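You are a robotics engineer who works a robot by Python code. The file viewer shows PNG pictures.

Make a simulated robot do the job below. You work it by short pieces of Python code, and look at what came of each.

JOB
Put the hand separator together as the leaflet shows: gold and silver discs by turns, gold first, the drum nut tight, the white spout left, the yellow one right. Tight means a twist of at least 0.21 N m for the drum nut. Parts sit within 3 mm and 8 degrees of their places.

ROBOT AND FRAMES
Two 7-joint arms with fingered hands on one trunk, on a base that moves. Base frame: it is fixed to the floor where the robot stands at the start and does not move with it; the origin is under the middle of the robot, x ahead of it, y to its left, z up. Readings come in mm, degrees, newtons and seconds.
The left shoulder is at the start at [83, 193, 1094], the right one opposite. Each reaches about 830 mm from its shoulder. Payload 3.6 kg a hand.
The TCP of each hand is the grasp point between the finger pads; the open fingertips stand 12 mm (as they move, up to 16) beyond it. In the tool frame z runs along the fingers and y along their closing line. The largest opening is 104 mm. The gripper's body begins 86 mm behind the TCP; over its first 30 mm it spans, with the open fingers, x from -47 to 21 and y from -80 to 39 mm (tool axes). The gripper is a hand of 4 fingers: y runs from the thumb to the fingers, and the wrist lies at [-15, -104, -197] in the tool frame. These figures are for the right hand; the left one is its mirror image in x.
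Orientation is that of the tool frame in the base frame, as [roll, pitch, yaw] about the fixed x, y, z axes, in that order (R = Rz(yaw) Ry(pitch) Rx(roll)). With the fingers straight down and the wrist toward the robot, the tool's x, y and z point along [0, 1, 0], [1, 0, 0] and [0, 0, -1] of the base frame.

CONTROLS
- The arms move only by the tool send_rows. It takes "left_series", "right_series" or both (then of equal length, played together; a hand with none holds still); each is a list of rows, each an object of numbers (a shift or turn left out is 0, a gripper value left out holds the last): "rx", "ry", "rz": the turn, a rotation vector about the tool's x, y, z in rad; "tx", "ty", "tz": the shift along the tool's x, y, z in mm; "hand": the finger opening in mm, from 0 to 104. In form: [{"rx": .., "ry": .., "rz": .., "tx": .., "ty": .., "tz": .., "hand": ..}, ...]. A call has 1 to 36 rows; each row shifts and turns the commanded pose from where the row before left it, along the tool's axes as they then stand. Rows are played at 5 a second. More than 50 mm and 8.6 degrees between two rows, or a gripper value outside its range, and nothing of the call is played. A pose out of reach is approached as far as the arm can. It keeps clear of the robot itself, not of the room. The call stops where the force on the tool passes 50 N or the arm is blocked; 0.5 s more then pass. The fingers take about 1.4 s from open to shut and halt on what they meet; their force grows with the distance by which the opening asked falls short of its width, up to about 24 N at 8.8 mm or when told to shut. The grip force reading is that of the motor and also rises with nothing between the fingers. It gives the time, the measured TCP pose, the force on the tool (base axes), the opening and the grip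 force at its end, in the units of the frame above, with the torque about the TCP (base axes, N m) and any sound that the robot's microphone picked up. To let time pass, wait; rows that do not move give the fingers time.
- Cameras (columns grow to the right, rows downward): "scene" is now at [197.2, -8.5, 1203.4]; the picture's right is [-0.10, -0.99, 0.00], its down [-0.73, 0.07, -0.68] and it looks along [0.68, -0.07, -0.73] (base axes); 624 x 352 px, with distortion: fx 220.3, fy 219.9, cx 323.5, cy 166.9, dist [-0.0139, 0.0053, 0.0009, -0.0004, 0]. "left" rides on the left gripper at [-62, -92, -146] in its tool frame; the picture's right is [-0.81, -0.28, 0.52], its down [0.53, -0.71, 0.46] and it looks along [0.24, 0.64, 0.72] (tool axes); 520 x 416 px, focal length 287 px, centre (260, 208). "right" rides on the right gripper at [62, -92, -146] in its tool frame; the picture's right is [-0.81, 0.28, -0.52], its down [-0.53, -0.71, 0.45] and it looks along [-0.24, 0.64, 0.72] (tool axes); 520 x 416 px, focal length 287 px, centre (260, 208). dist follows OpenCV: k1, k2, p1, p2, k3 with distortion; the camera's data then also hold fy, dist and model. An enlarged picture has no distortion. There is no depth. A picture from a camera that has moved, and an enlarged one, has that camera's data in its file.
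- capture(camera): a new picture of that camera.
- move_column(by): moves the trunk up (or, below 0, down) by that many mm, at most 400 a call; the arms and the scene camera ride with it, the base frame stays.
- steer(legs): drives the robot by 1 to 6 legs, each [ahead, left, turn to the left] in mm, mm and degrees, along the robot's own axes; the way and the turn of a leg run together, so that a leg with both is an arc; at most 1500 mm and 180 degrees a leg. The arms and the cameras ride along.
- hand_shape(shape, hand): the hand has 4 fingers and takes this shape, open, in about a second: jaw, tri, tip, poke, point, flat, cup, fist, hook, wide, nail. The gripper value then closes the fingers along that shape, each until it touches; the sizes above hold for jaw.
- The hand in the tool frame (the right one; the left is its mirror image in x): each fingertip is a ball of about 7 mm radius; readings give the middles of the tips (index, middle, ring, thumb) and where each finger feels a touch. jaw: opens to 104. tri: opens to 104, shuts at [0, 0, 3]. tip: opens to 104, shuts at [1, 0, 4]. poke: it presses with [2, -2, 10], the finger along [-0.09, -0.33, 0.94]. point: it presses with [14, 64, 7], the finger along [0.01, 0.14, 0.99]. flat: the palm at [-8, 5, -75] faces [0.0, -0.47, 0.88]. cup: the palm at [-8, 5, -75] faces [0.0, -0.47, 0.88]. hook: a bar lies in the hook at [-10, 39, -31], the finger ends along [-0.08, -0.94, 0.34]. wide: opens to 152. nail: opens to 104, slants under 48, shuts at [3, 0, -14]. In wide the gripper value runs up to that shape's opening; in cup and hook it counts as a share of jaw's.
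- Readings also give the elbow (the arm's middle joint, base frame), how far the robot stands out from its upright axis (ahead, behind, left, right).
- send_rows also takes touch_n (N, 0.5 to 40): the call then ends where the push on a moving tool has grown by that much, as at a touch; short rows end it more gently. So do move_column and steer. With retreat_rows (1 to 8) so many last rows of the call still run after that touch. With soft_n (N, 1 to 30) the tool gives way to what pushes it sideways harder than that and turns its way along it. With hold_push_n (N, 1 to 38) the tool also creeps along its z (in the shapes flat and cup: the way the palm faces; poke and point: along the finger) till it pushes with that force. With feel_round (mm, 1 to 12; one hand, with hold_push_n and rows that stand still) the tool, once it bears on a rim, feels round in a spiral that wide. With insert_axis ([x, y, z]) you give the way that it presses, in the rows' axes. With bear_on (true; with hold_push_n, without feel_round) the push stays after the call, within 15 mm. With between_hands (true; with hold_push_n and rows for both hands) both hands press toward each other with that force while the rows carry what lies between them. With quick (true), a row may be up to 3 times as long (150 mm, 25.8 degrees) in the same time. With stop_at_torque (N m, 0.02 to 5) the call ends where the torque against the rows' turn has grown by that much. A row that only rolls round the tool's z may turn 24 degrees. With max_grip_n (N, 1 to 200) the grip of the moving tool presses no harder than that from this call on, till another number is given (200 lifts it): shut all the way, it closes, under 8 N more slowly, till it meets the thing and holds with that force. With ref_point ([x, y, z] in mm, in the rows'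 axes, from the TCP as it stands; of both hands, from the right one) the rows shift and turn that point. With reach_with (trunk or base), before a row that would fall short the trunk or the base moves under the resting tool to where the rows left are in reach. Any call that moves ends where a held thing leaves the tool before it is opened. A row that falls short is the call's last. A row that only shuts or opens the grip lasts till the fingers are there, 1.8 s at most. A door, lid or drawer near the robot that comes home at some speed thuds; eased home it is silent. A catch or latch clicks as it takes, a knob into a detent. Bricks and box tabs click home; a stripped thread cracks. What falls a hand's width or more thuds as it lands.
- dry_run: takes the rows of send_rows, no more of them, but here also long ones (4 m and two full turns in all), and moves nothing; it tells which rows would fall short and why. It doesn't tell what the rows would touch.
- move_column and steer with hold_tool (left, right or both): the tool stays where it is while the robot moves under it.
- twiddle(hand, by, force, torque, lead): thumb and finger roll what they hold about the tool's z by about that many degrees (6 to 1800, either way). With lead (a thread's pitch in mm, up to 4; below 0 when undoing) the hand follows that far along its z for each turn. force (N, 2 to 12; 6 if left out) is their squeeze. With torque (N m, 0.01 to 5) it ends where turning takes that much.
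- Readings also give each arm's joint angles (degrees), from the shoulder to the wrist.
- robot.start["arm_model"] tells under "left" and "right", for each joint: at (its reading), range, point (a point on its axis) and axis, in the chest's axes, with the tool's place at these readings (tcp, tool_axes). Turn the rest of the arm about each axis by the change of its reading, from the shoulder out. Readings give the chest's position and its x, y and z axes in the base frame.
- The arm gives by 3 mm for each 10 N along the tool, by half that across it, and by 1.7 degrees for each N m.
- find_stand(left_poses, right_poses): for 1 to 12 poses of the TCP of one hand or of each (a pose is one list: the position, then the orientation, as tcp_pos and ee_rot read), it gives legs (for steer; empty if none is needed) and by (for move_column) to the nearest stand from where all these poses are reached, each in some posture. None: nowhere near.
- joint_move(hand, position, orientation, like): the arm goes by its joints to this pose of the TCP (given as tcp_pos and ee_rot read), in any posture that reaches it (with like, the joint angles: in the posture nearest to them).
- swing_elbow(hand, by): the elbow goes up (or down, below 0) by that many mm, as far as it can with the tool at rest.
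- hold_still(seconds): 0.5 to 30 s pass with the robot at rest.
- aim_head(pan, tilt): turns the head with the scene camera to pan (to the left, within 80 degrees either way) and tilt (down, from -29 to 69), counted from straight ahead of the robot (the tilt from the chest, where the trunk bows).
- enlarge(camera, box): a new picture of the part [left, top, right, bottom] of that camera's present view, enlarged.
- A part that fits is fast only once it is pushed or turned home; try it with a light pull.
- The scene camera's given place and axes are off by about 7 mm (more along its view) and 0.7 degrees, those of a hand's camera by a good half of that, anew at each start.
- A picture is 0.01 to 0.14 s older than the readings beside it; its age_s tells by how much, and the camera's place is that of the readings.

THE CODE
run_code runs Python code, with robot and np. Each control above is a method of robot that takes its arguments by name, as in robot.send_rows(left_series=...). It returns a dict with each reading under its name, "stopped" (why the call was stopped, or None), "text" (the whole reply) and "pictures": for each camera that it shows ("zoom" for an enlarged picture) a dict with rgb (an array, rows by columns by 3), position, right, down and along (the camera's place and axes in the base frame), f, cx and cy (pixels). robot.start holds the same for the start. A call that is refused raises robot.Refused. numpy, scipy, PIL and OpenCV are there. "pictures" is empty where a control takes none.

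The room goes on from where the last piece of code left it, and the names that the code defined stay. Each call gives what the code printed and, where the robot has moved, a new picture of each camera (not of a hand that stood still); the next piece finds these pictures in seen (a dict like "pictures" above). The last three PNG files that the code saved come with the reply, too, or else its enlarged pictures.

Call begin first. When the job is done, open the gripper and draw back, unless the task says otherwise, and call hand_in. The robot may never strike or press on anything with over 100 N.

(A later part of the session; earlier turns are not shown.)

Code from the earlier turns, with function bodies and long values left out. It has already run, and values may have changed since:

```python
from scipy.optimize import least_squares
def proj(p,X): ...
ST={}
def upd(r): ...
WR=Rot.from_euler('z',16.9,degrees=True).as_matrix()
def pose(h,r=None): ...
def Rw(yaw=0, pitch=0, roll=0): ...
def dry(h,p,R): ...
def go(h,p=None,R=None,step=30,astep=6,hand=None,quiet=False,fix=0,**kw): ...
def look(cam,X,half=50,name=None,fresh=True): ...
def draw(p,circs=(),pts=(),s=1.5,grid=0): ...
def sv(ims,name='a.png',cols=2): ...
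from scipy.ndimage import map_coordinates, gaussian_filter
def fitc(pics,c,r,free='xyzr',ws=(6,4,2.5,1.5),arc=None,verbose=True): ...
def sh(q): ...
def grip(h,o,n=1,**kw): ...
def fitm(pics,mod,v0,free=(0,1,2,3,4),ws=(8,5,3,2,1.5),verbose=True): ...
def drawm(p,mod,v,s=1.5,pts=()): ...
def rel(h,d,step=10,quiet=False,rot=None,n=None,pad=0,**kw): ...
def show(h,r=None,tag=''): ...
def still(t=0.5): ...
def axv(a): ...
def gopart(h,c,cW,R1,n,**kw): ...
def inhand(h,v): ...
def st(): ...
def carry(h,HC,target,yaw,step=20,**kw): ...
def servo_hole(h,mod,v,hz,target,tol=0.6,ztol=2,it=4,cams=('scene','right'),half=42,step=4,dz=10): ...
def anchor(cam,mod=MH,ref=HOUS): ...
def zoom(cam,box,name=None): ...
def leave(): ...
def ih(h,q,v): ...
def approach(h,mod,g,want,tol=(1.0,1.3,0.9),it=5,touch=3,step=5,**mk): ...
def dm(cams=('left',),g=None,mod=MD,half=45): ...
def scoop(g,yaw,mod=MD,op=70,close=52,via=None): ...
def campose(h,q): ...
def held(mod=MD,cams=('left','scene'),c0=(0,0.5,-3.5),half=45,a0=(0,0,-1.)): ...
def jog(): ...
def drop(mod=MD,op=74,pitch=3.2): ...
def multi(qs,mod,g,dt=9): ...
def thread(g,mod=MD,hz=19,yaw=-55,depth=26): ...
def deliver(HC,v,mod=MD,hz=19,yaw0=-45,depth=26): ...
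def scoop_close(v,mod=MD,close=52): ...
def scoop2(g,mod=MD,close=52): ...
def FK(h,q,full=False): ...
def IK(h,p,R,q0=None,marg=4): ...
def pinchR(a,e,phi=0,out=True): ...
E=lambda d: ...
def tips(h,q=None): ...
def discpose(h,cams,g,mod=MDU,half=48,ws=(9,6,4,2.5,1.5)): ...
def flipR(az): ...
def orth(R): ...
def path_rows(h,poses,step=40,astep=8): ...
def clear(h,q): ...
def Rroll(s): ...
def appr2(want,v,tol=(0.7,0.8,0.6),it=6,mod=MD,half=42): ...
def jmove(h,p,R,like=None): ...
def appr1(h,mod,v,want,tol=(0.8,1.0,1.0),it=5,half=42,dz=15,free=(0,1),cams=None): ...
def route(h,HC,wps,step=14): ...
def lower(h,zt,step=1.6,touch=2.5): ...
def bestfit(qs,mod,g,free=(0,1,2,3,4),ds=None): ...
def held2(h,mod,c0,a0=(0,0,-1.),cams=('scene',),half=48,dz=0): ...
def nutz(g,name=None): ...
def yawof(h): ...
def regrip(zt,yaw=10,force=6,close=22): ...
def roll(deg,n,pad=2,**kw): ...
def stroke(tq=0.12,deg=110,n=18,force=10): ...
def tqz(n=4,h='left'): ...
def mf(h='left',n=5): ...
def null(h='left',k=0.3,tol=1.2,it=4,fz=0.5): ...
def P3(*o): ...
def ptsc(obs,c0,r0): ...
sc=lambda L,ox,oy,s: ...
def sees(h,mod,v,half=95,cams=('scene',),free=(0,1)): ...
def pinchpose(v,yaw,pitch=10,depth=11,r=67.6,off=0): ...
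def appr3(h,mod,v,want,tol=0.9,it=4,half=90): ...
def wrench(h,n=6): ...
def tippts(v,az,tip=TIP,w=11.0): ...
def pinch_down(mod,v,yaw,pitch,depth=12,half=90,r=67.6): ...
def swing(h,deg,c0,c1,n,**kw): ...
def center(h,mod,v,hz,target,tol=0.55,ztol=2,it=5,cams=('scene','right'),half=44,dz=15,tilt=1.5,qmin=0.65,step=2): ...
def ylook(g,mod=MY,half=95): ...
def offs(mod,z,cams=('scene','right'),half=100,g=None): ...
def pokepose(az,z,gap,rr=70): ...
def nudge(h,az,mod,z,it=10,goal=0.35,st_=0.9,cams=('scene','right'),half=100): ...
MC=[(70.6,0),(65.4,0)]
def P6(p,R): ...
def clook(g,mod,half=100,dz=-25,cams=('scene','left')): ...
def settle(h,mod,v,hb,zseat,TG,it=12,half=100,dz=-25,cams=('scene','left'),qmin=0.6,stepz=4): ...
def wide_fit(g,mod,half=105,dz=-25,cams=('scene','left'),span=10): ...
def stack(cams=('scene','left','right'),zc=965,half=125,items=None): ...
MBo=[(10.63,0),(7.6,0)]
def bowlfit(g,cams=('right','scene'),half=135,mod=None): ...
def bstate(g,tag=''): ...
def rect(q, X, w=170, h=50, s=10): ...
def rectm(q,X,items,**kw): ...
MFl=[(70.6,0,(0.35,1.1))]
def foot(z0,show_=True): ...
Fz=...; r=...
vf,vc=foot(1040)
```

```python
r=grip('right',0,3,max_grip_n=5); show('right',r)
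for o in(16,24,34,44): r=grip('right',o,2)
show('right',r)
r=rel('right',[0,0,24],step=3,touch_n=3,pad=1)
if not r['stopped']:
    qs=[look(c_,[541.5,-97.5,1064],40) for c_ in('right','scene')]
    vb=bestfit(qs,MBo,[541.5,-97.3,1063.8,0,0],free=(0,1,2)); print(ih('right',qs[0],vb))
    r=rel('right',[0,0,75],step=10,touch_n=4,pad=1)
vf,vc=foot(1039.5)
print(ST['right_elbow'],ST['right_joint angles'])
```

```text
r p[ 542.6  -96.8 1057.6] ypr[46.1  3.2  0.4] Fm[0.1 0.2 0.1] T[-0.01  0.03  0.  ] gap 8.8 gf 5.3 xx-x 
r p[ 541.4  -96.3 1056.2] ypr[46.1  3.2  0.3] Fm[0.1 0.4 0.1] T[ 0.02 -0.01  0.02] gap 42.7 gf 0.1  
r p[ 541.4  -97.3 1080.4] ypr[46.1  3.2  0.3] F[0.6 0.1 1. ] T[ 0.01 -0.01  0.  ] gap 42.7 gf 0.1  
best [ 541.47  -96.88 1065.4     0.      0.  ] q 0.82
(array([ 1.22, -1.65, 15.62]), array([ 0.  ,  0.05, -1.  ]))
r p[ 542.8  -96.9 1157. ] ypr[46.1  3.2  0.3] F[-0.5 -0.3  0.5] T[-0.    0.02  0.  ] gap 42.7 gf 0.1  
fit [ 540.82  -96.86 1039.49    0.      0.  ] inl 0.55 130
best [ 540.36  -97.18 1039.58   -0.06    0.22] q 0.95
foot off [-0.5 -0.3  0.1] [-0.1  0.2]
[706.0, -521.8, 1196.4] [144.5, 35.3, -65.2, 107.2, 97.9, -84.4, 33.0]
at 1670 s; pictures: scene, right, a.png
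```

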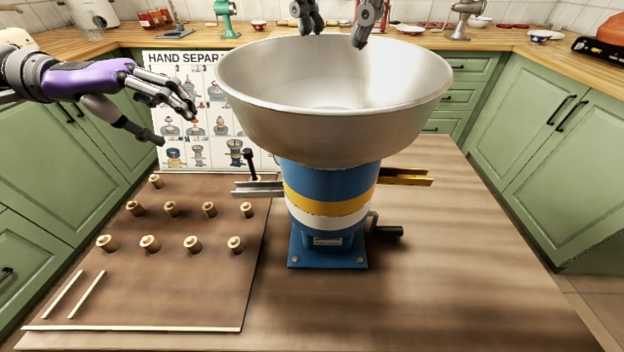

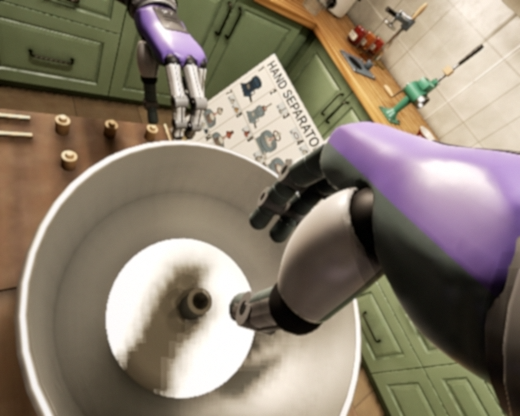

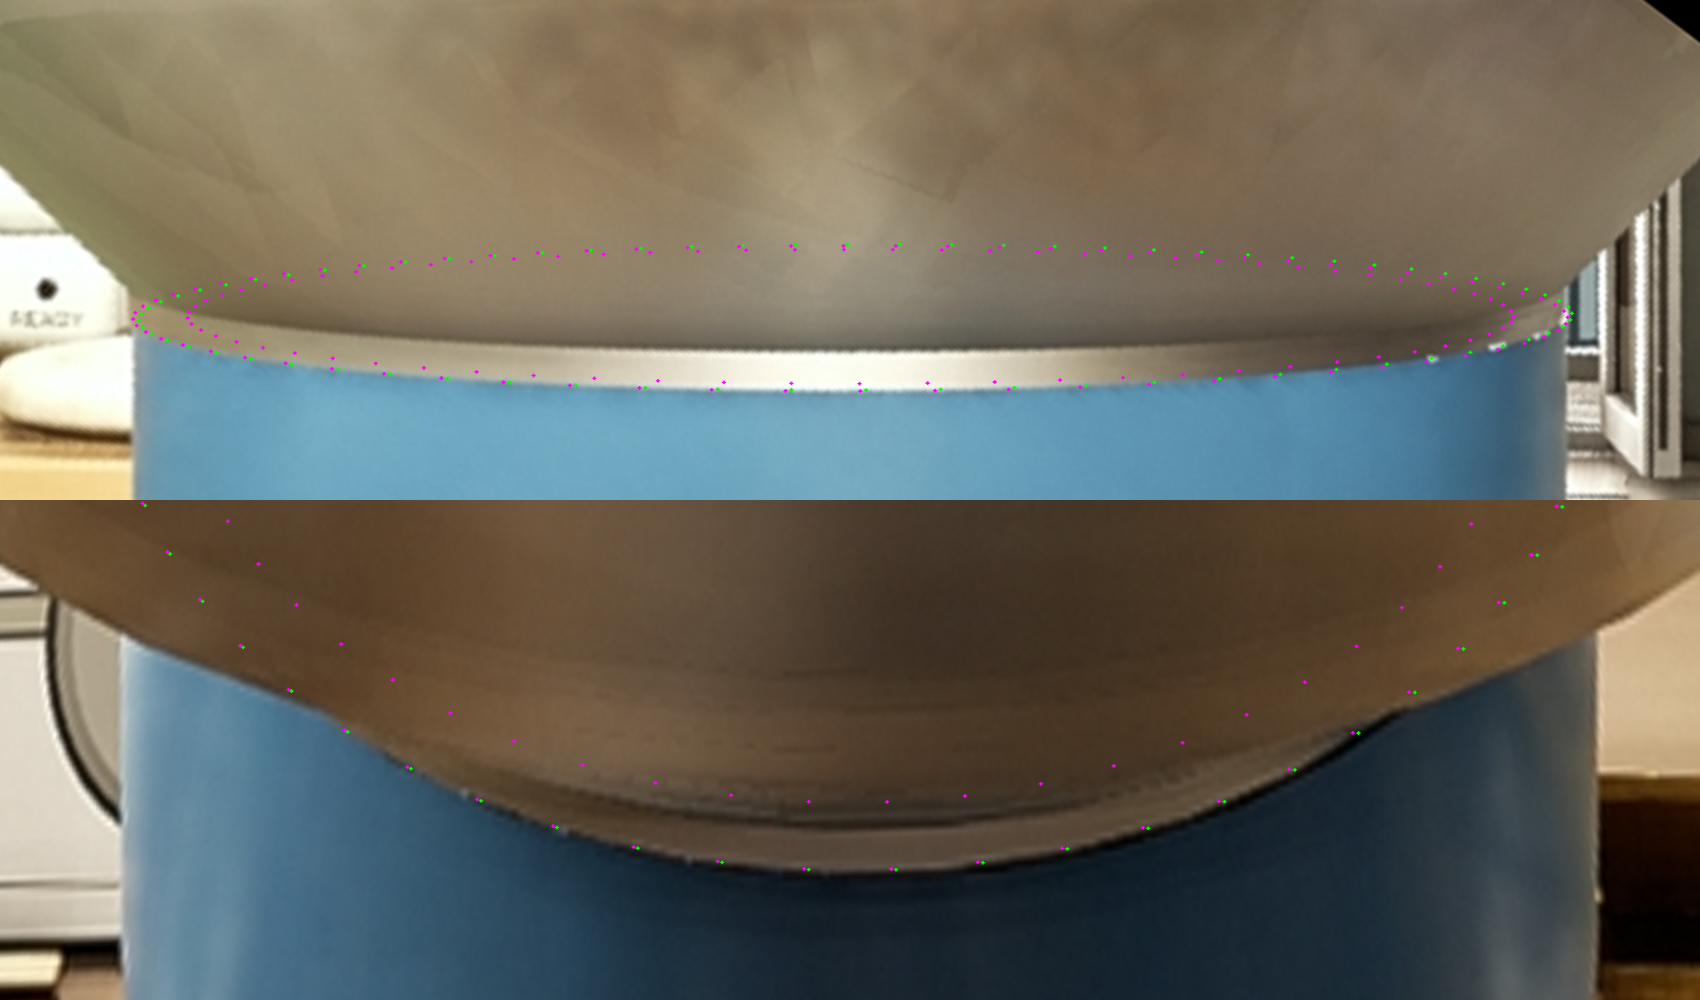

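```python
r=rel('right',[0,0,15],step=10,quiet=True)
print(dry('right',[500,-340,1172],Rw(45)).split('\n')[0])
r=go('right',[500,-340,1172],Rw(45),step=20)
print(dry('left',[655,100,975],Rw(-60)).split('\n')[0])
r=go('left',[640,150,1000],Rw(-65,5),step=15,astep=4,hand=46)
r=go('left',[655,100,975],Rw(-60),step=12,astep=4); still(); print(ST['left_elbow'],ST['left_joint angles'])
qa=[look('left',[669,73,860],75),look('scene',[669,73,860],75),look('left',[669,73,900],25)]
sv([draw(q_,(),[[669,73,905],[669,73,815]],1.4) for q_ in qa],'a.png',cols=2)
```

```text
every row is in reach
r p[ 500.  -340.6 1170.5] ypr[45.1 -0.  -0.1] F[ 0.5 -0.1 -0.2] T[-0.01 -0.02  0.  ] gap 42.7 gf 0.1  
every row is in reach
l p[ 639.3  152.1 1000.1] ypr[-64.9   5.   -0.1] F[-0.4  0.8  0.4] T[-0.01 -0.04  0.  ] gap 46.1 gf 0.0  
l p[655.2  99.6 977.9] ypr[-59.9  -0.   -0.1] F[ 0.6 -0.2 -0.5] T[ 0.   -0.02 -0.02] gap 46.1 gf 0.0  
[426.6, 209.9, 1165.5] [147.9, 54.0, -109.6, 92.6, 121.2, -56.7, -28.8]
at 1678 s; pictures: scene, right, left, a.png
```

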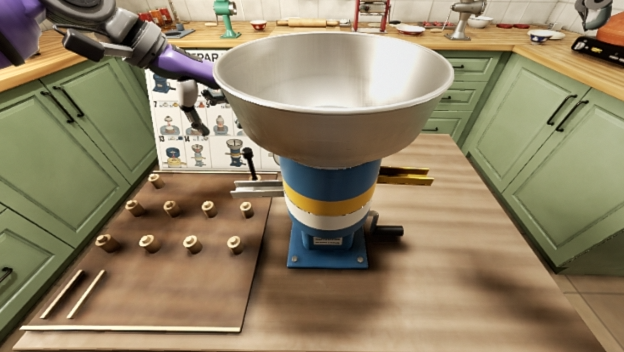

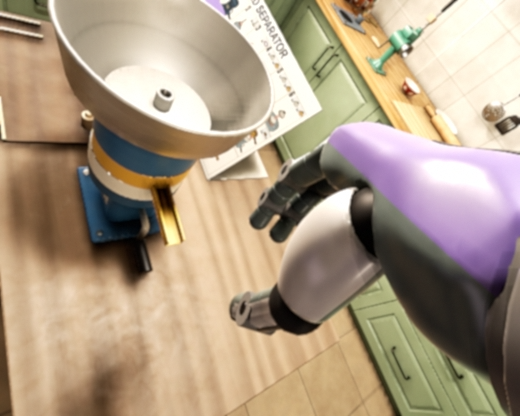

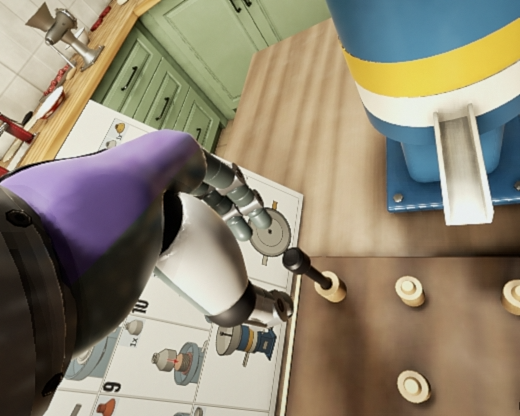

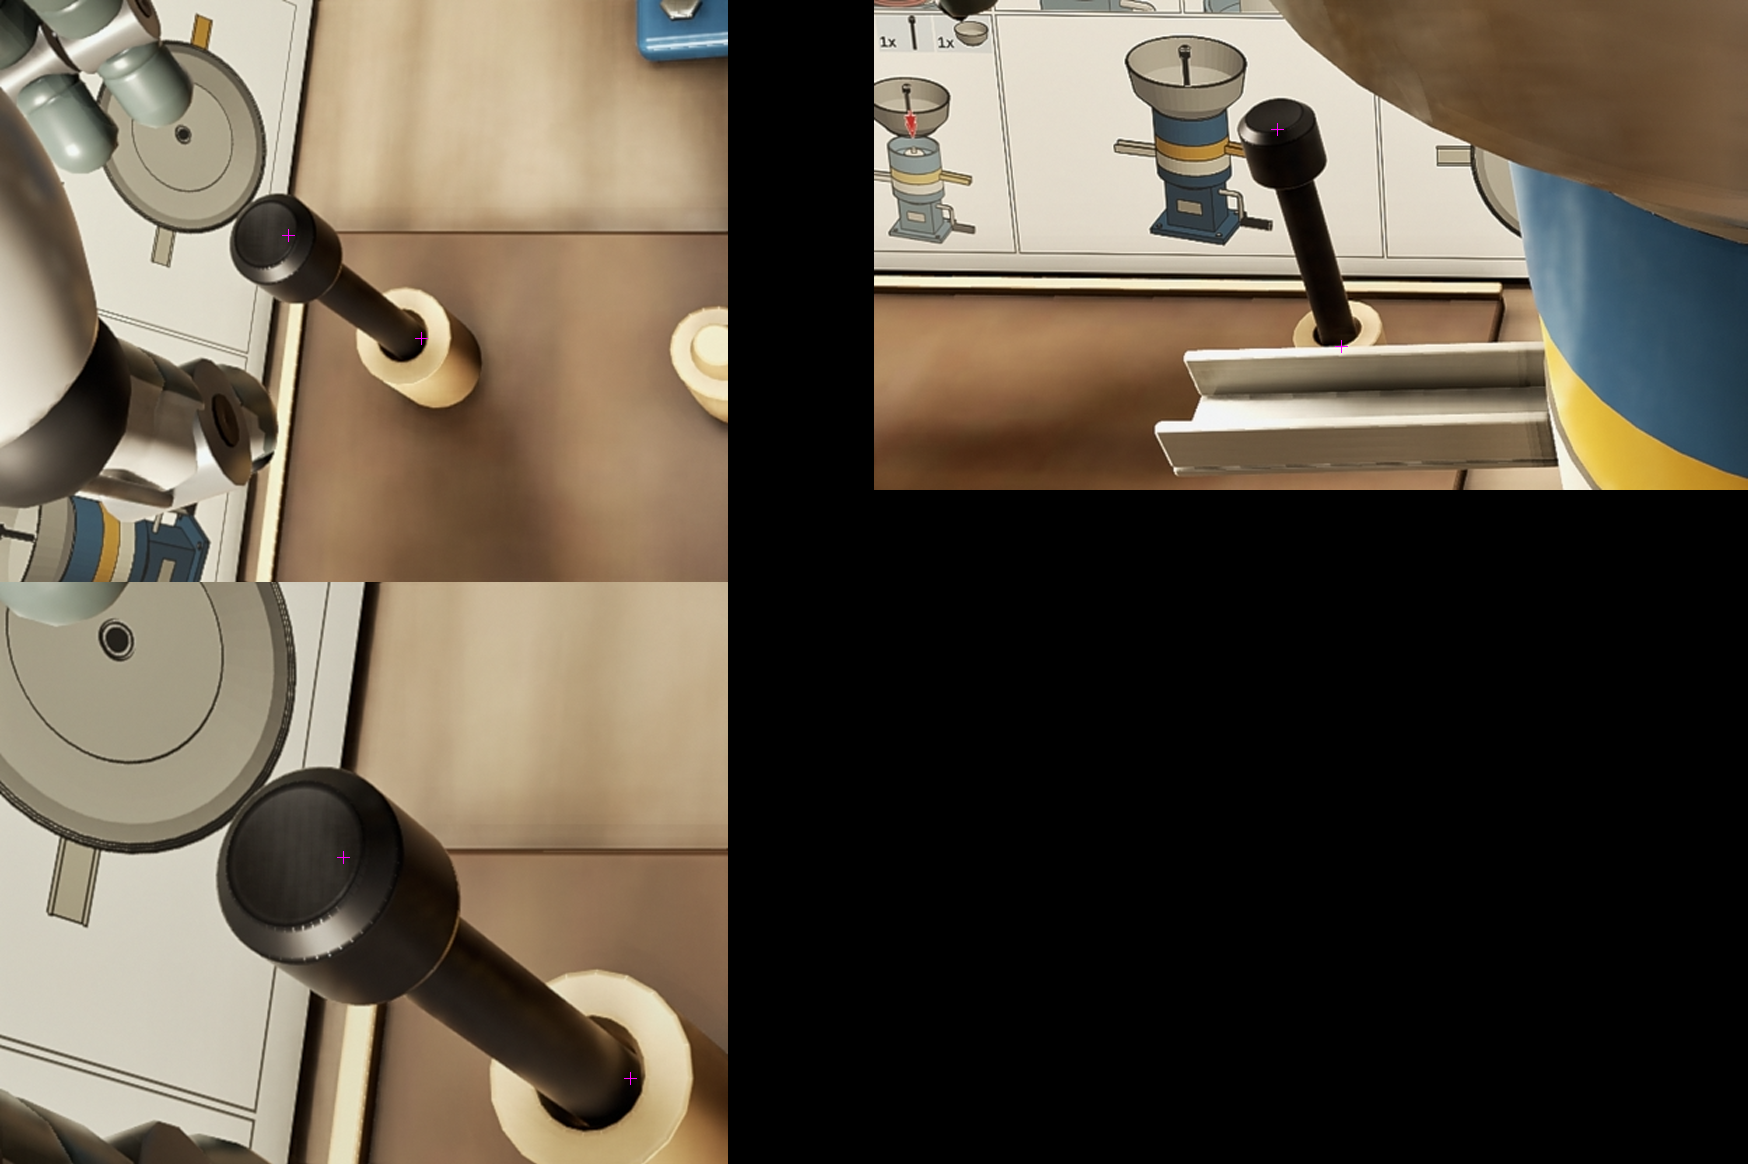

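```python
qk=look('scene',[671,73,900],20)
kt=P3((qa[2],296/1.4,(855-582)/1.4),(qa[1],(1279-874)/1.4,116/1.4))
ht=P3((qa[0],403/1.4,336/1.4),(qa[1],(1339-874)/1.4,328/1.4))
c1,r1=fitc([qa[2],qk],kt-[0,0,3],11,ws=(8,6,4,2.5,1.5))
c0,r0=fitc([qa[2],qk],kt,7.8,ws=(5,4,2.5,1.5))
c2,r2=fitc([qa[2],qk],kt-[0,0,20],11,ws=(8,6,4,2.5,1.5),arc=(0.1,1.1))
c3,r3=fitc([qa[0],qa[1]],ht,14,ws=(6,4,2.5,1.5))
MP=[(r1,c1[2]-c0[2]),(r0,0),(r2,c2[2]-c0[2],(0.1,1.1))]
sv([drawm(q_,MP,c0,1.4) for q_ in (qa[2],qk)]+[drawm(q_,[(r3,0)],c3,1.4) for q_ in qa[:2]],'a.png',cols=2)
```

```text
[673.85  73.29 906.04] [0.21 0.21]
[672.97  73.72 819.21] [0.14 0.14]
c [673.14  73.7  905.02] r 10.98 med 0.28 138
c [673.6   73.9  907.18] r 7.96 med 0.34 141
c [673.05  73.81 888.66] r 10.56 med 0.26 68
c [672.92  73.78 819.77] r 13.88 med 0.43 128
at 1678 s; pictures: a.png
```

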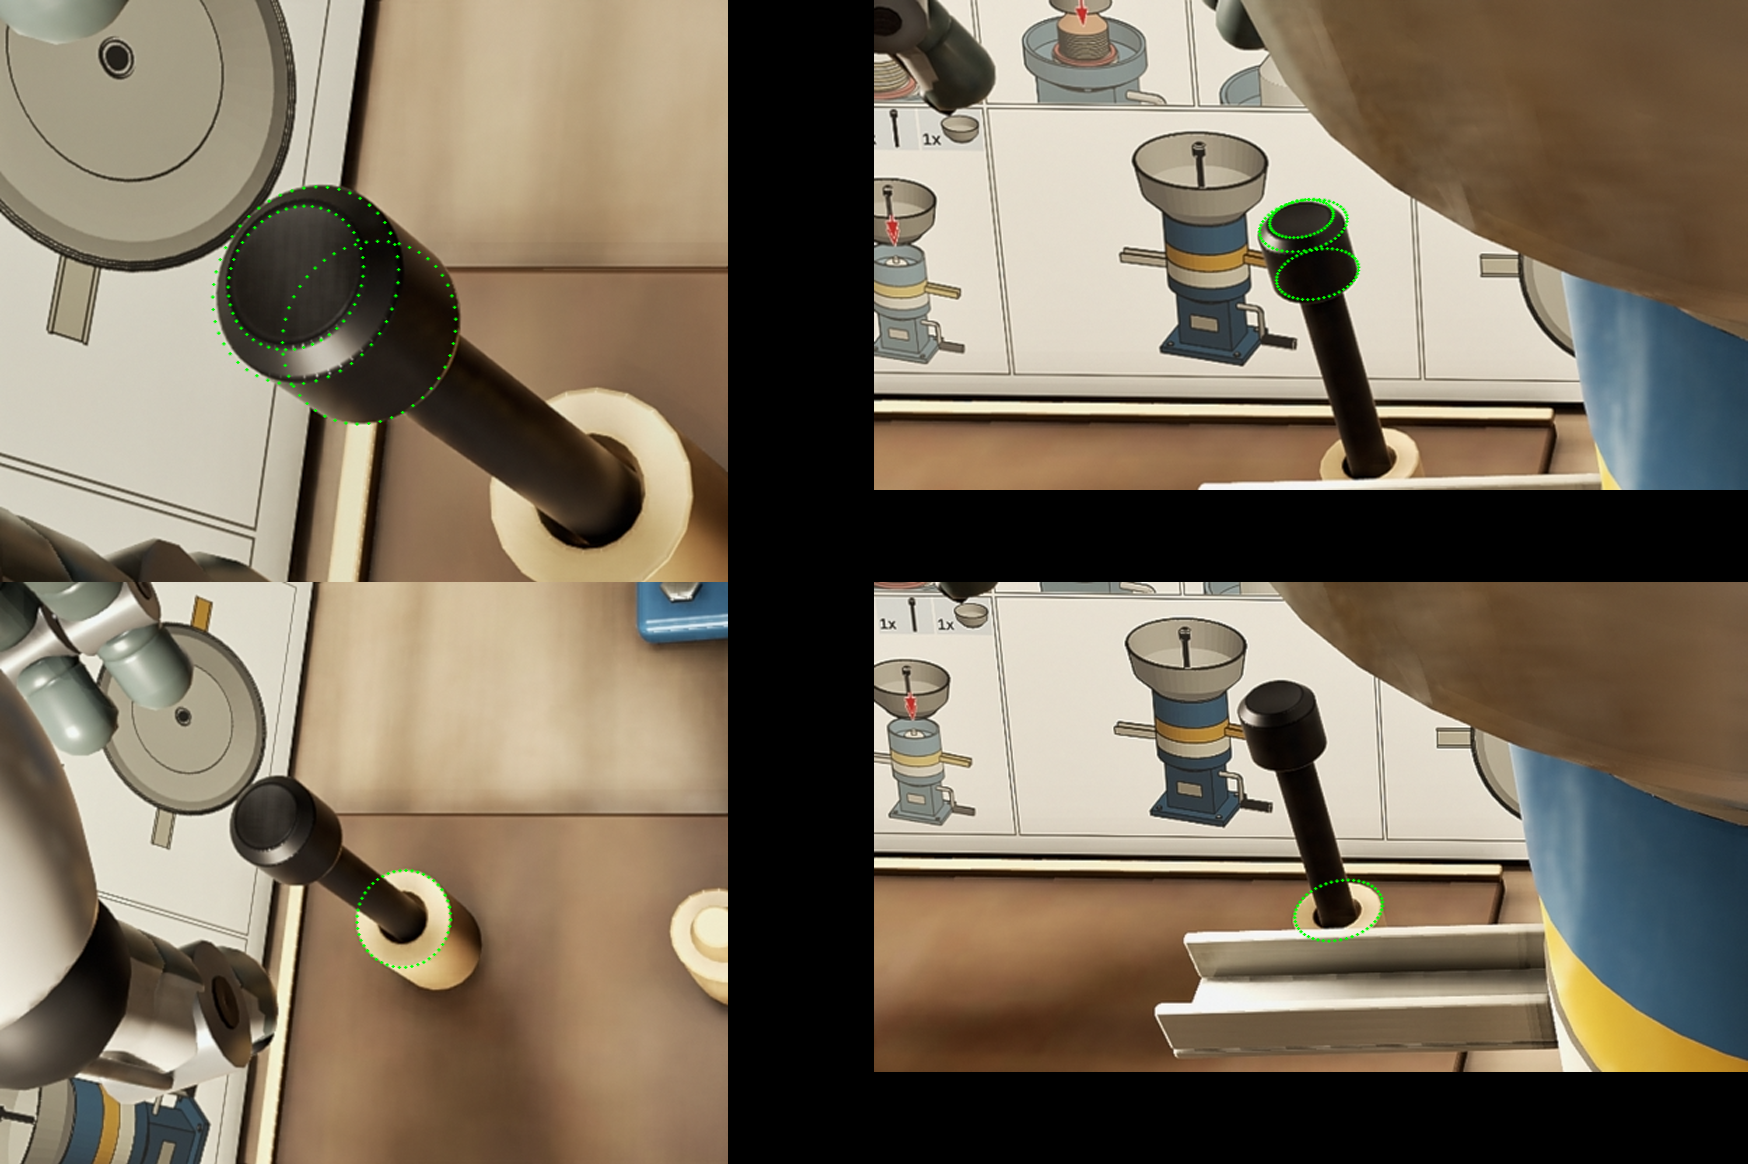

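```python
MP=[(7.96,0),(10.8,-2.6),(10.7,-18.5,(0.1,1.1))]
r=go('left',[673,74,932],Rw(-60),step=8,touch_n=3); still()
vp=np.r_[673.3,73.8,907.2,0,0]
qs=[look(c_,vp[:3]-[0,0,8],24) for c_ in('left','scene')]
vp=bestfit(qs,MP,vp,free=(0,1,2)); print(ih('left',qs[0],vp))
vp,qs=appr1('left',MP,vp,(0,0.5,-6.5),tol=(0.7,1.0,1.0),it=6,half=26,dz=-8)
show('left',still()); q=look('scene',vp[:3],30)
sv([drawm(q_,MP,vp,1.4) for q_ in qs+[q]],'a.png',cols=2)
```

```text
l p[673.2  74.4 928.4] ypr[-59.9   0.1   0. ] F[ 0.2 -0.4 -0.1] T[-0.02  0.01  0.  ] gap 46.1 gf 0.0  
best [671.01  73.71 908.51   0.     0.  ] q 0.71
(array([-0.85, -1.  , 20.46]), array([-0.,  0., -1.]))
fit [670.38  74.89 908.51   0.     0.  ] inl 0.63 161
  in hand [-0.8  -2.33 20.46]
fit [670.42  74.87 908.51   0.     0.  ] inl 0.68 167
  in hand [ 0.08 -0.1  -8.08]
fit [670.67  75.42 908.51   0.     0.  ] inl 0.62 156
  in hand [-0.41 -0.68 -7.66]
fit [672.42  74.61 908.51   0.     0.  ] inl 0.64 158
  in hand [-0.17  1.72 -5.33]
fit [670.08  74.78 908.51   0.     0.  ] inl 0.65 156
  in hand [ 0.28  0.48 -6.88]
l p[670.7  76.  902.1] ypr[-59.9   0.1   0. ] Fm[ 0.1  0.5 -0.1] T[ 0.01 -0.01 -0.01] gap 46.1 gf 0.1
at 1688 s; pictures: scene, left, a.png
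```

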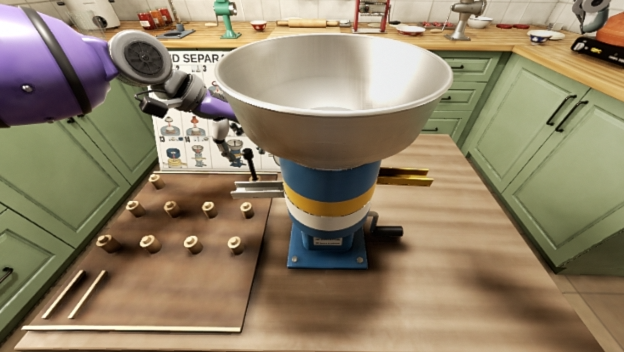

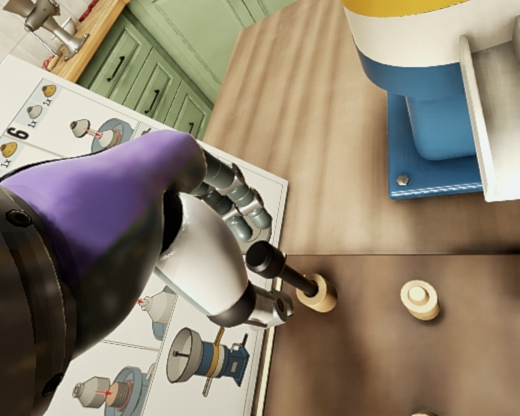

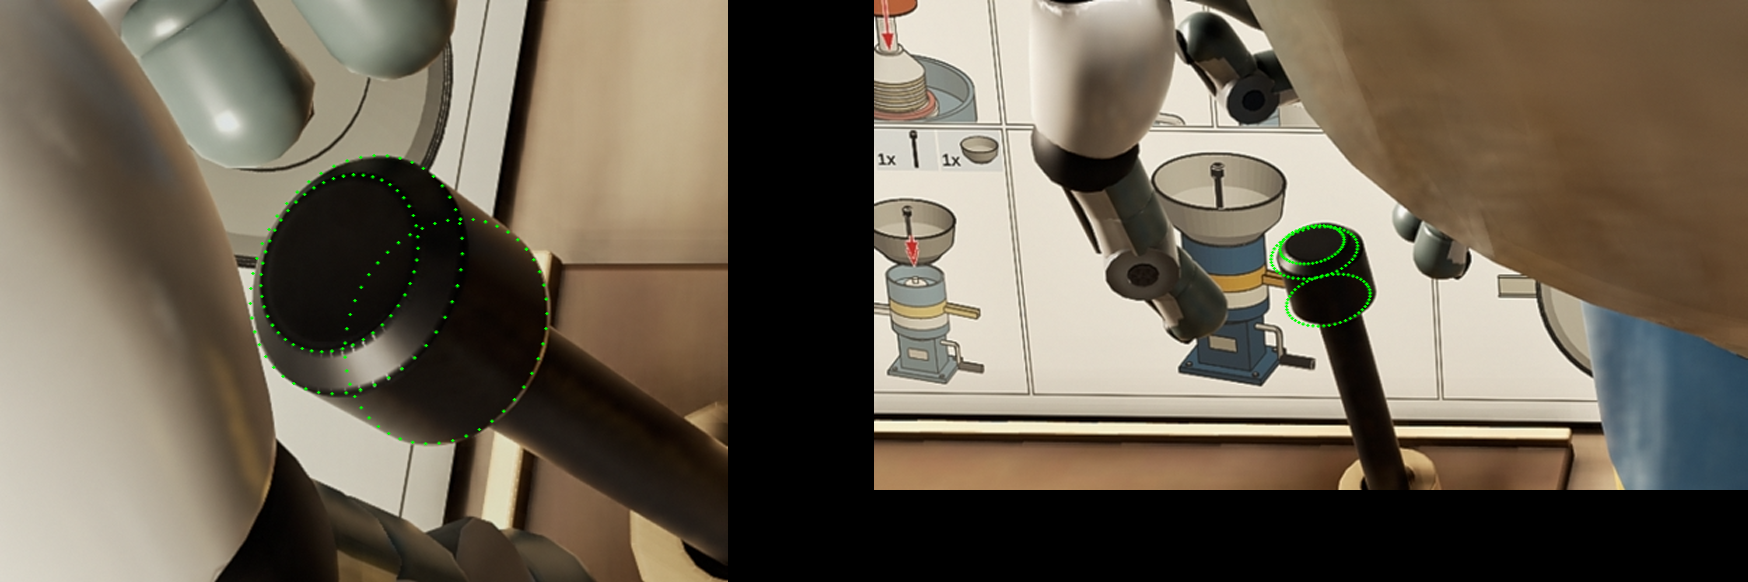

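```python
v2=bestfit([qs[0],q],MP,vp,free=(0,1,2)); print(ih('left',qs[0],v2))
grip('left',32,2)
r=grip('left',0,5,max_grip_n=4); show('left',r); print(r['left_fingertips'],r['left_touch'])
qs=[look(c_,vp[:3]-[0,0,30],50) for c_ in('left','scene')]
if all(r['left_touch'][i] is not None for i in(0,1,3)):
    r=rel('left',[0,0,10],step=1.2,touch_n=2.5,pad=2)
    if not r['stopped']: r=rel('left',[0,0,34],step=2.5,touch_n=2.5,pad=2)
    r=still(); show('left',r); print(r['left_fingertips'],r['left_touch'])
    qs+=[look(c_,pose('left')[0]-[0,0,55],75) for c_ in('left','scene')]
sv([draw(q_,(),(),1.4) for q_ in qs],'a.png',cols=2)
```

```text
best [670.04  74.78 908.61   0.     0.  ] q 0.50
(array([ 0.24,  0.46, -6.98]), array([-0., -0., -1.]))
l p[670.7  76.1 902.2] ypr[-59.9   0.1   0. ] Fm[-0.1 -0.1 -0. ] T[-0.01 -0.01  0.01] gap 13.1 gf 4.3 xx-x 
[[-8.8, 11.1, 3.9], [8.7, 15.8, 3.9], [23.9, -6.0, -60.7], [0.3, -16.8, 3.3]] [[-4.3, 6.1, 3.5], [7.4, 9.1, 4.8], None, [0.6, -11.8, 3.6]]
l p[671.8  75.7 912.3] ypr[-59.9   0.1   0. ] Fm[ 0.  -0.1 -0.3] T[ 0.    0.04 -0.01] gap 13.0 gf 4.4 xx-x 
l p[671.   75.3 947.6] ypr[-59.9   0.1   0. ] Fm[ 0.1  0.  -0.1] T[0.01 0.02 0.01] gap 14.1 gf 3.8 xx-x 
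l p[670.9  75.2 947.3] ypr[-59.9   0.1   0. ] Fm[ 0.2 -0.1  0.1] T[ 0.    0.04 -0.01] gap 14.1 gf 3.5 xx-x 
[[-8.8, 11.1, 3.9], [8.4, 13.9, 4.0], [25.0, -6.1, -62.1], [-1.3, -17.3, 3.3]] [[-5.2, 7.3, 3.4], [7.8, 9.4, 4.4], None, [1.5, -11.6, 2.3]]
at 1697 s; pictures: scene, left, a.png
```

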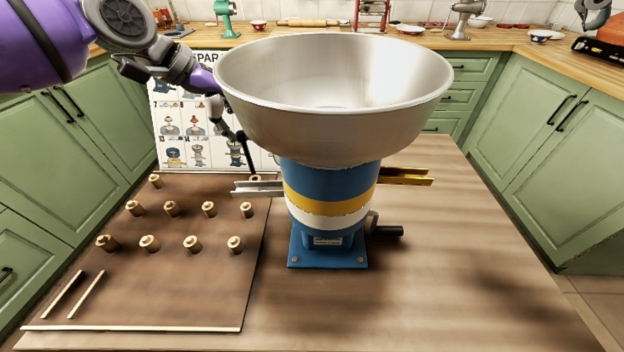

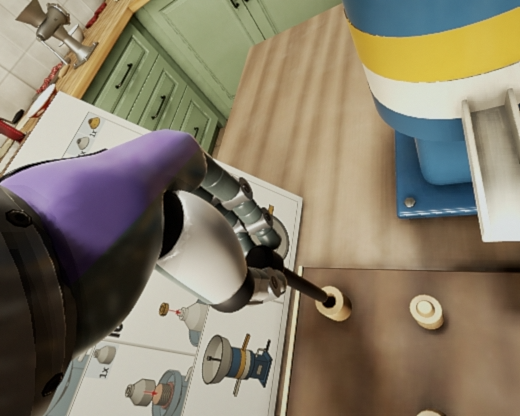

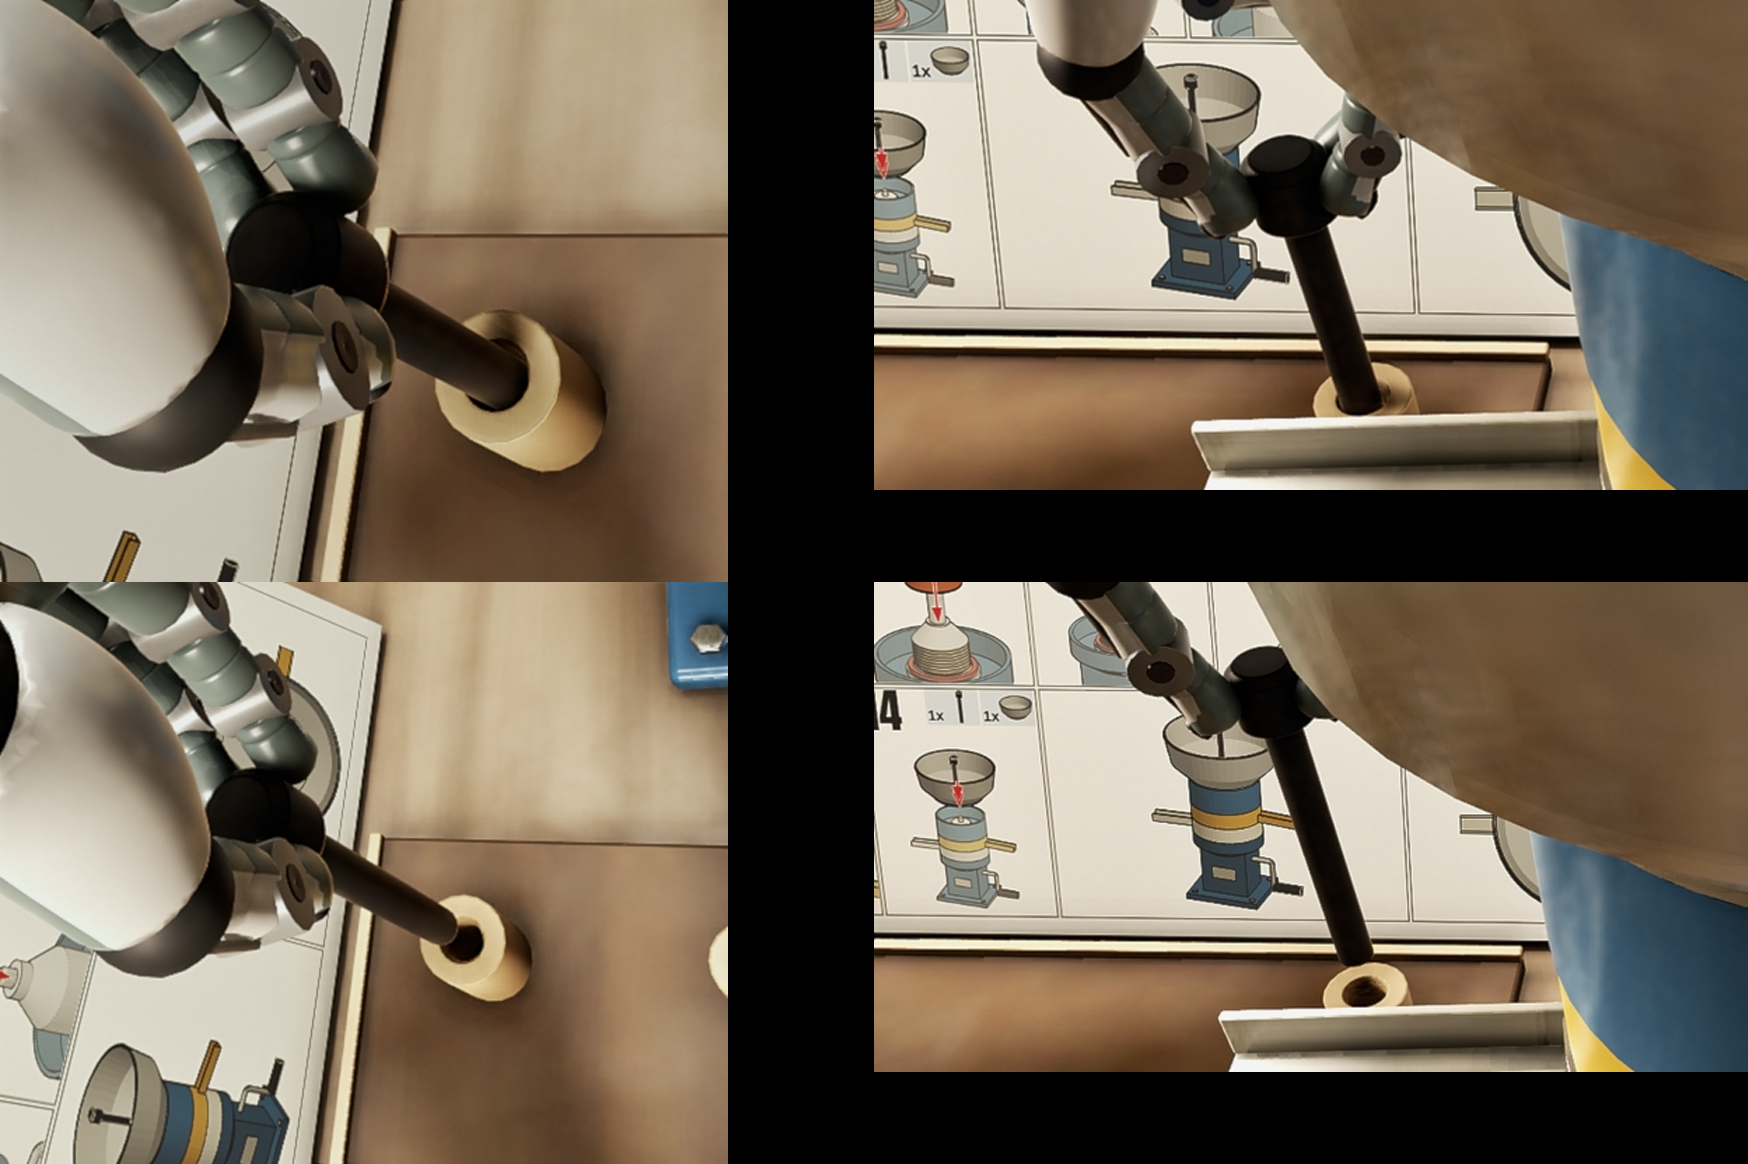

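```python
def shaft(qs,top,tip,t0=0.25,t1=0.93,rs=5.8,verbose=True):
    # fit the shaft's axis (top and tip in x,y) to the dark band's two edges
    top=np.array(top,float); tip=np.array(tip,float)
    for w in(4.0,2.5,1.5):
        obs=[]
        for q in qs:
            g=gaussian_filter(q['rgb'].astype(np.float32).mean(2),0.7); H,Wd=g.shape
            tt=q.get('_t',(t0,t1)); P=top+np.linspace(*tt,24)[:,None]*(tip-top); uv=proj(q,P); d=uv[-1]-uv[0]; d/=np.linalg.norm(d); nr=np.array([d[1],-d[0]])
            for X,u in zip(P,uv):
                if not(10<u[0]<Wd-10 and 10<u[1]<H-10): continue
                n3=np.cross(X-q['position'],tip-top); n3/=np.linalg.norm(n3); k=abs((proj(q,X+n3)[0]-u)@nr)
                s=np.arange(-(rs+w)*k,(rs+w)*k,0.25); Q=u+s[:,None]*nr; V=map_coordinates(g,[Q[:,1],Q[:,0]],order=1,mode='nearest'); G=np.gradient(V)
                a=np.where(s<-(rs-w)*k,-G,-1e9).argmax(); b=np.where(s>(rs-w)*k,G,-1e9).argmax()
                if -G[a]>1 and G[b]>1 and abs((s[b]-s[a])/k/2-rs)<1.0: obs.append((q,((X-top)@(tip-top))/((tip-top)@(tip-top)),u+nr*(s[a]+s[b])/2,nr,k,(s[b]-s[a])/k/2))
        def f(y):
            T=np.r_[y[:2],top[2]];B=np.r_[y[2:],tip[2]]
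            return np.r_[[((proj(q,T+t*(B-T))[0]-m)@nr)/k for q,t,m,nr,k,_ in obs],0.02*(y-y0)]
        y0=np.r_[top[:2],tip[:2]]; o=least_squares(f,y0,loss='cauchy',f_scale=0.3); top[:2]=o.x[:2]; tip[:2]=o.x[2:]
    n=[sum(1 for o_ in obs if o_[0] is q) for q in qs]
    if verbose: print('shaft top',top.round(1),'tip',tip.round(1),'n',n,'r %.2f'%np.median([o_[5] for o_ in obs]),'res %.2f'%np.median(np.abs(o.fun)))
    shaft.n=n
    return top,tip
def pv(top,tip):
    a=(top-tip)/np.linalg.norm(top-tip); return np.r_[top,axv(a)]
p,R=pose('left'); top=p+R@[1.3,-1,-6.7]; tip=top-[0,0,118]
qs2=qs[2:]; qs2[0]['_t']=(0.45,0.93)
top,tip=shaft(qs2,top,tip)
MPl=MP+[(5.8,-118)]
print(R.T@(top-p),R.T@(tip-p))
q3=look('scene',tip,20); q4=look('left',tip,20)
sv([drawm(q_,MPl,pv(top,tip),1.4) for q_ in qs2+[q4,q3]],'a.png',cols=2)
```

```text
shaft top [674.2  77.5 954. ] tip [674.8  74.7 836. ] n [24, 24] r 5.68 res 0.03
[ 3.99 -0.31 -6.7 ] [  3.04   2.2  111.31]
at 1697 s; pictures: a.png
```

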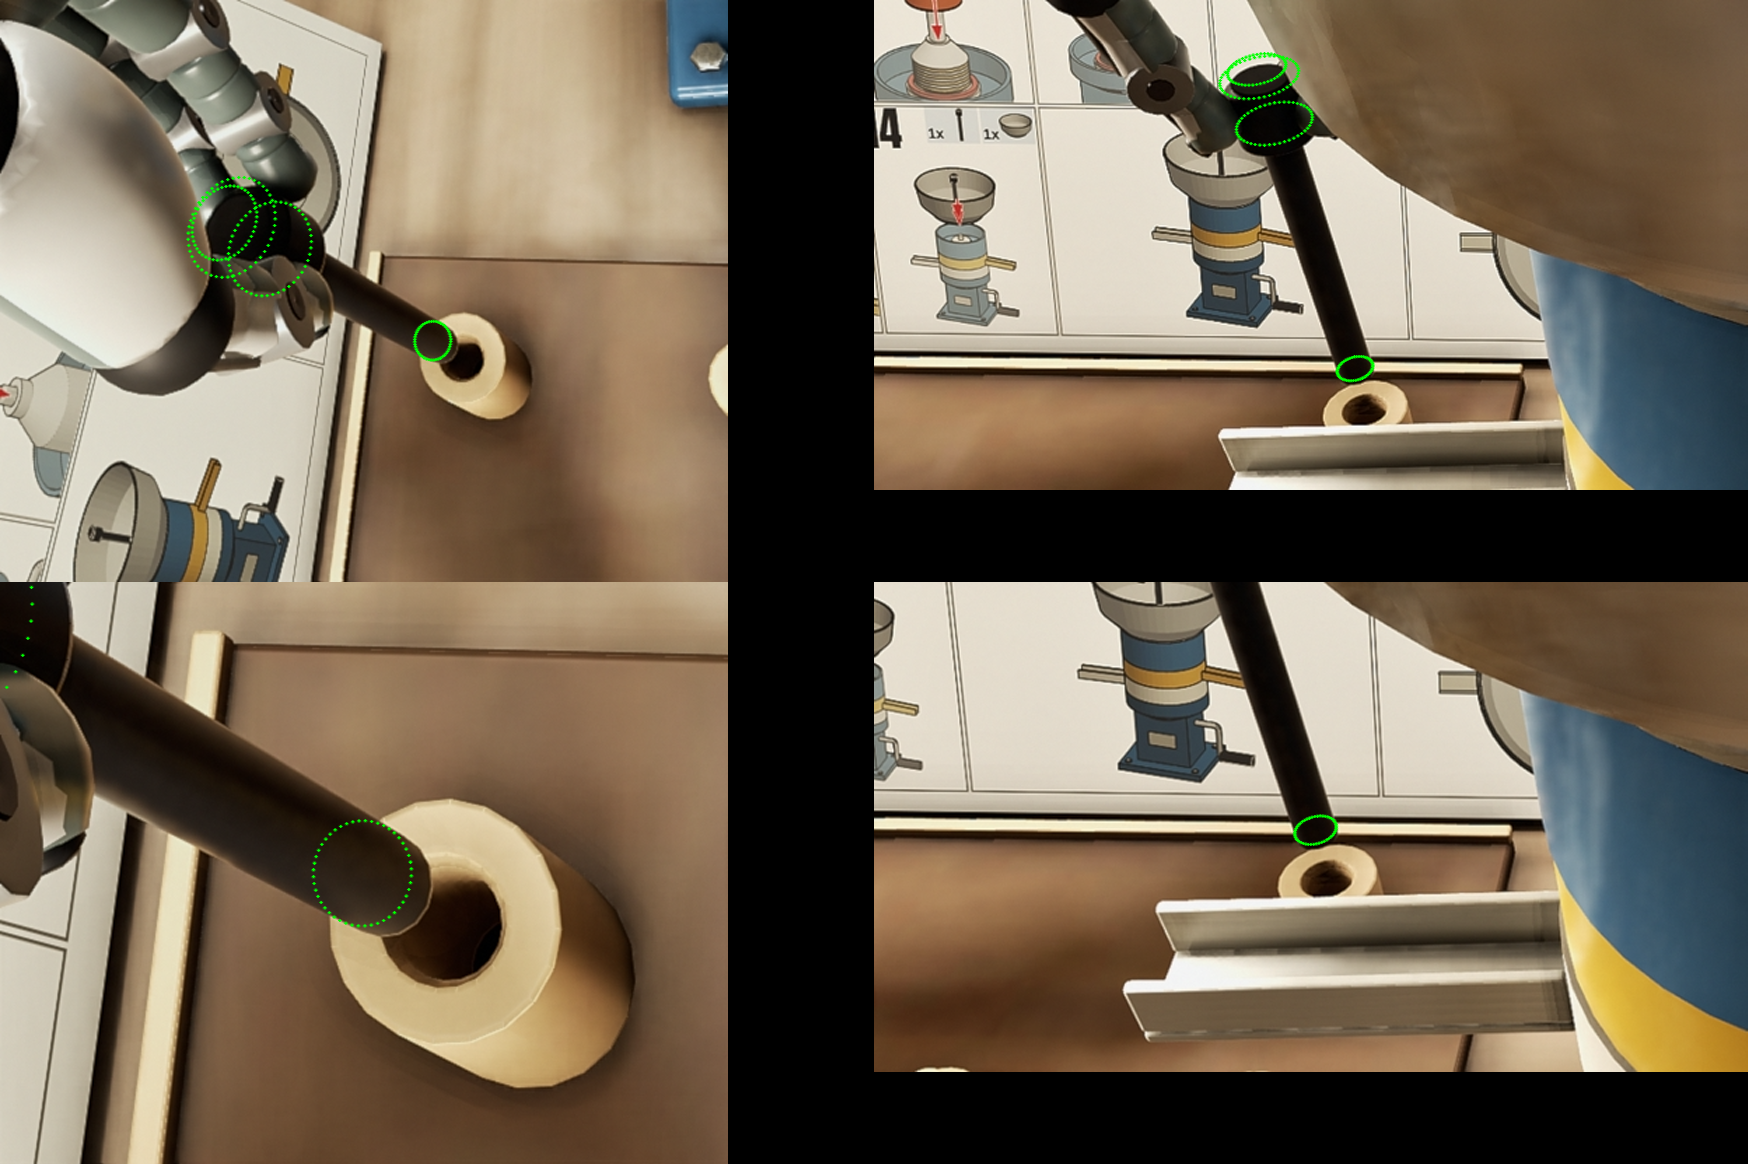

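```python
r=go('left',[660,140,1010],Rw(-60),step=10)
print(ST['trunk travel left (down, up)'],ST['chest position'],ST['chest axes'],ST['left_fingertips'])
if not r['stopped']:
    r=upd(robot.move_column(by=190)); print(r['text'])
    show('left',r); show('right',r)
```

```text
l p[ 658.3  140.8 1009.9] ypr[-60.5  -0.4   0.2] F[ 1.4 -0.2  0.7] T[-0.01  0.    0.03] gap 12.1 gf 4.1 xx-x 
[-322.0, 215.0] [351.1, -262.6, 1099.7] [[0.8005, 0.2424, -0.5481], [-0.2898, 0.9571, 0.0], [0.5246, 0.1589, 0.8364]] [[-8.8, 11.1, 3.9], [9.4, 14.8, 3.6], [25.0, -6.1, -62.1], [-0.1, -16.0, 4.1]]
clock: 1702.7
left_tcp_pos: [765.5, 98.7, 1197.1]
left_ee_rot: [-179.7, 0.0, 46.6]
left_contact_force: [0.2, 0.9, -0.5]
left_ft_torque: [0.03, 0.03, 0.04]
left_finger_gap: 12.9
left_gripper_force: 4.2
left_shape: tri
left_fingertips: [[-8.8, 11.1, 3.9], [9.4, 14.8, 3.6], [25.0, -6.1, -62.1], [-0.3, -15.5, 2.6]]
left_touch: [[-4.5, 6.7, 4.1], [7.8, 10.6, 4.8], -, [-0.5, -10.9, 3.2]]
left_joint angles: [95.5, 41.6, -53.4, 67.2, 94.1, -87.4, -35.9]
left_elbow: [434.2, 163.9, 1275.0]
right_tcp_pos: [751.8, -409.4, 1359.2]
right_ee_rot: [-179.9, -0.1, 152.1]
right_contact_force: [0.4, 0.4, 0.1]
right_ft_torque: [-0.01, 0.02, 0.0]
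right_finger_gap: 42.7
right_gripper_force: 0.0
right_shape: tri
right_fingertips: [[8.5, 29.2, 4.3], [-9.4, 28.5, 3.8], [-25.5, -7.4, -55.9], [-1.5, -30.3, 3.3]]
right_joint angles: [103.9, 55.1, -35.2, 96.3, 99.3, -108.1, 1.1]
right_elbow: [621.0, -639.0, 1318.6]
trunk travel left (down, up): [-512.0, 25.0]
robot x, y, heading: [287.7, -284.6, 16.7]
stands out: [624.0, 260.0, 457.0, 515.0]
chest position: [291.7, -280.9, 1295.4]
chest axes: [[0.9334, 0.2827, -0.2209], [-0.2899, 0.9571, 0.0], [0.2115, 0.0641, 0.9753]]
head pan, tilt: [0.0, 42.0]
l p[ 661.6  141.2 1197.1] ypr[-60.3  -0.3   0. ] F[ 0.5  0.8 -0.5] T[0.04 0.02 0.04] gap 12.9 gf 4.2 xx-x 
r p[ 500.8 -341.  1359.2] ypr[45.2 -0.1  0.1] F[0.5 0.3 0.1] T[-0.    0.02  0.  ] gap 42.7 gf 0.0
at 1703 s; pictures: scene, right, left
```

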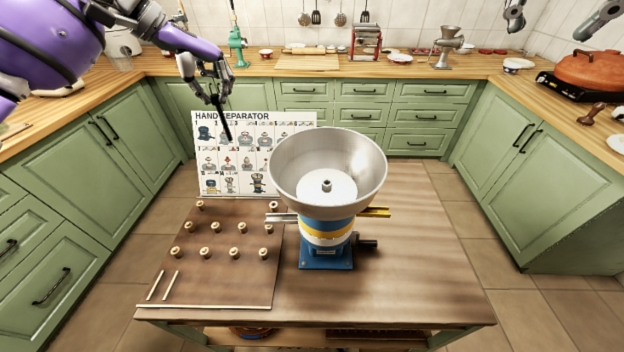

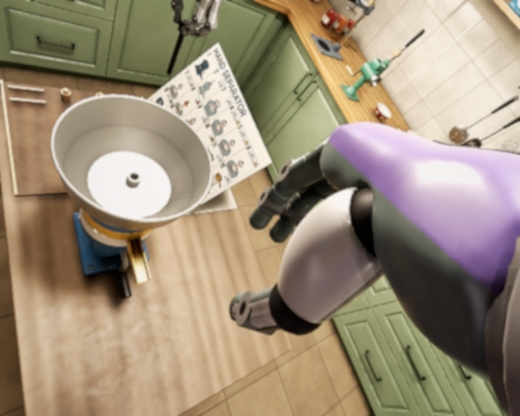

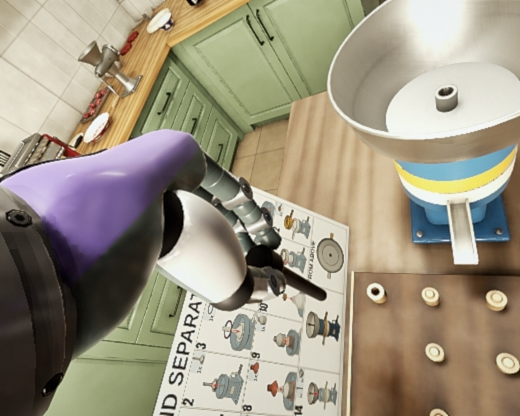

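```python
print(dry('right',[510,-305,1200],Rw(50,10)).split('\n')[0])
r=go('right',[510,-305,1200],Rw(50,10),step=20)
for tp in([650,120,1280],[541,-97,1280],[541,-97,1200]): print(dry('left',tp,Rw(-55)).split('\n')[0])
r=go('left',[650,120,1280],Rw(-58),step=12)
if not r['stopped']: r=go('left',[540,-97,1275],Rw(-55),step=14)
r=still(); show('left',r); print(r['left_fingertips'],r['left_elbow'],r['left_joint angles'])
```

```text
every row is in reach
r p[ 509.2 -303.3 1200.3] ypr[49.6  9.8  0.1] F[ 0.5  0.7 -0.1] T[-0.01 -0.02 -0.04] gap 42.3 gf 0.0  
every row is in reach
every row is in reach
every row is in reach
l p[ 648.7  119.1 1279.9] ypr[-58.2   0.1  -0.1] F[ 0.2  0.4 -0.8] T[-0.03 -0.02 -0.02] gap 12.9 gf 4.5 xx-x 
l p[ 541.9  -96.1 1271.5] ypr[-54.9  -0.5  -0.1] F[-0.1  0.  -0.6] T[0.01 0.02 0.04] gap 12.9 gf 3.9 xx-x 
l p[ 542.5  -94.7 1273.6] ypr[-54.9  -0.4  -0.2] Fm[-0.  -0.1 -0.3] T[-0.01 -0.01 -0.02] gap 12.9 gf 4.1 xx-x 
[[-8.8, 11.1, 3.9], [9.4, 14.8, 3.6], [25.0, -6.1, -62.1], [-0.3, -15.5, 2.6]] [497.6, 107.1, 1318.2] [104.9, 26.6, -58.7, 99.1, 86.1, -86.6, 17.4]
at 1712 s; pictures: scene, right, left
```

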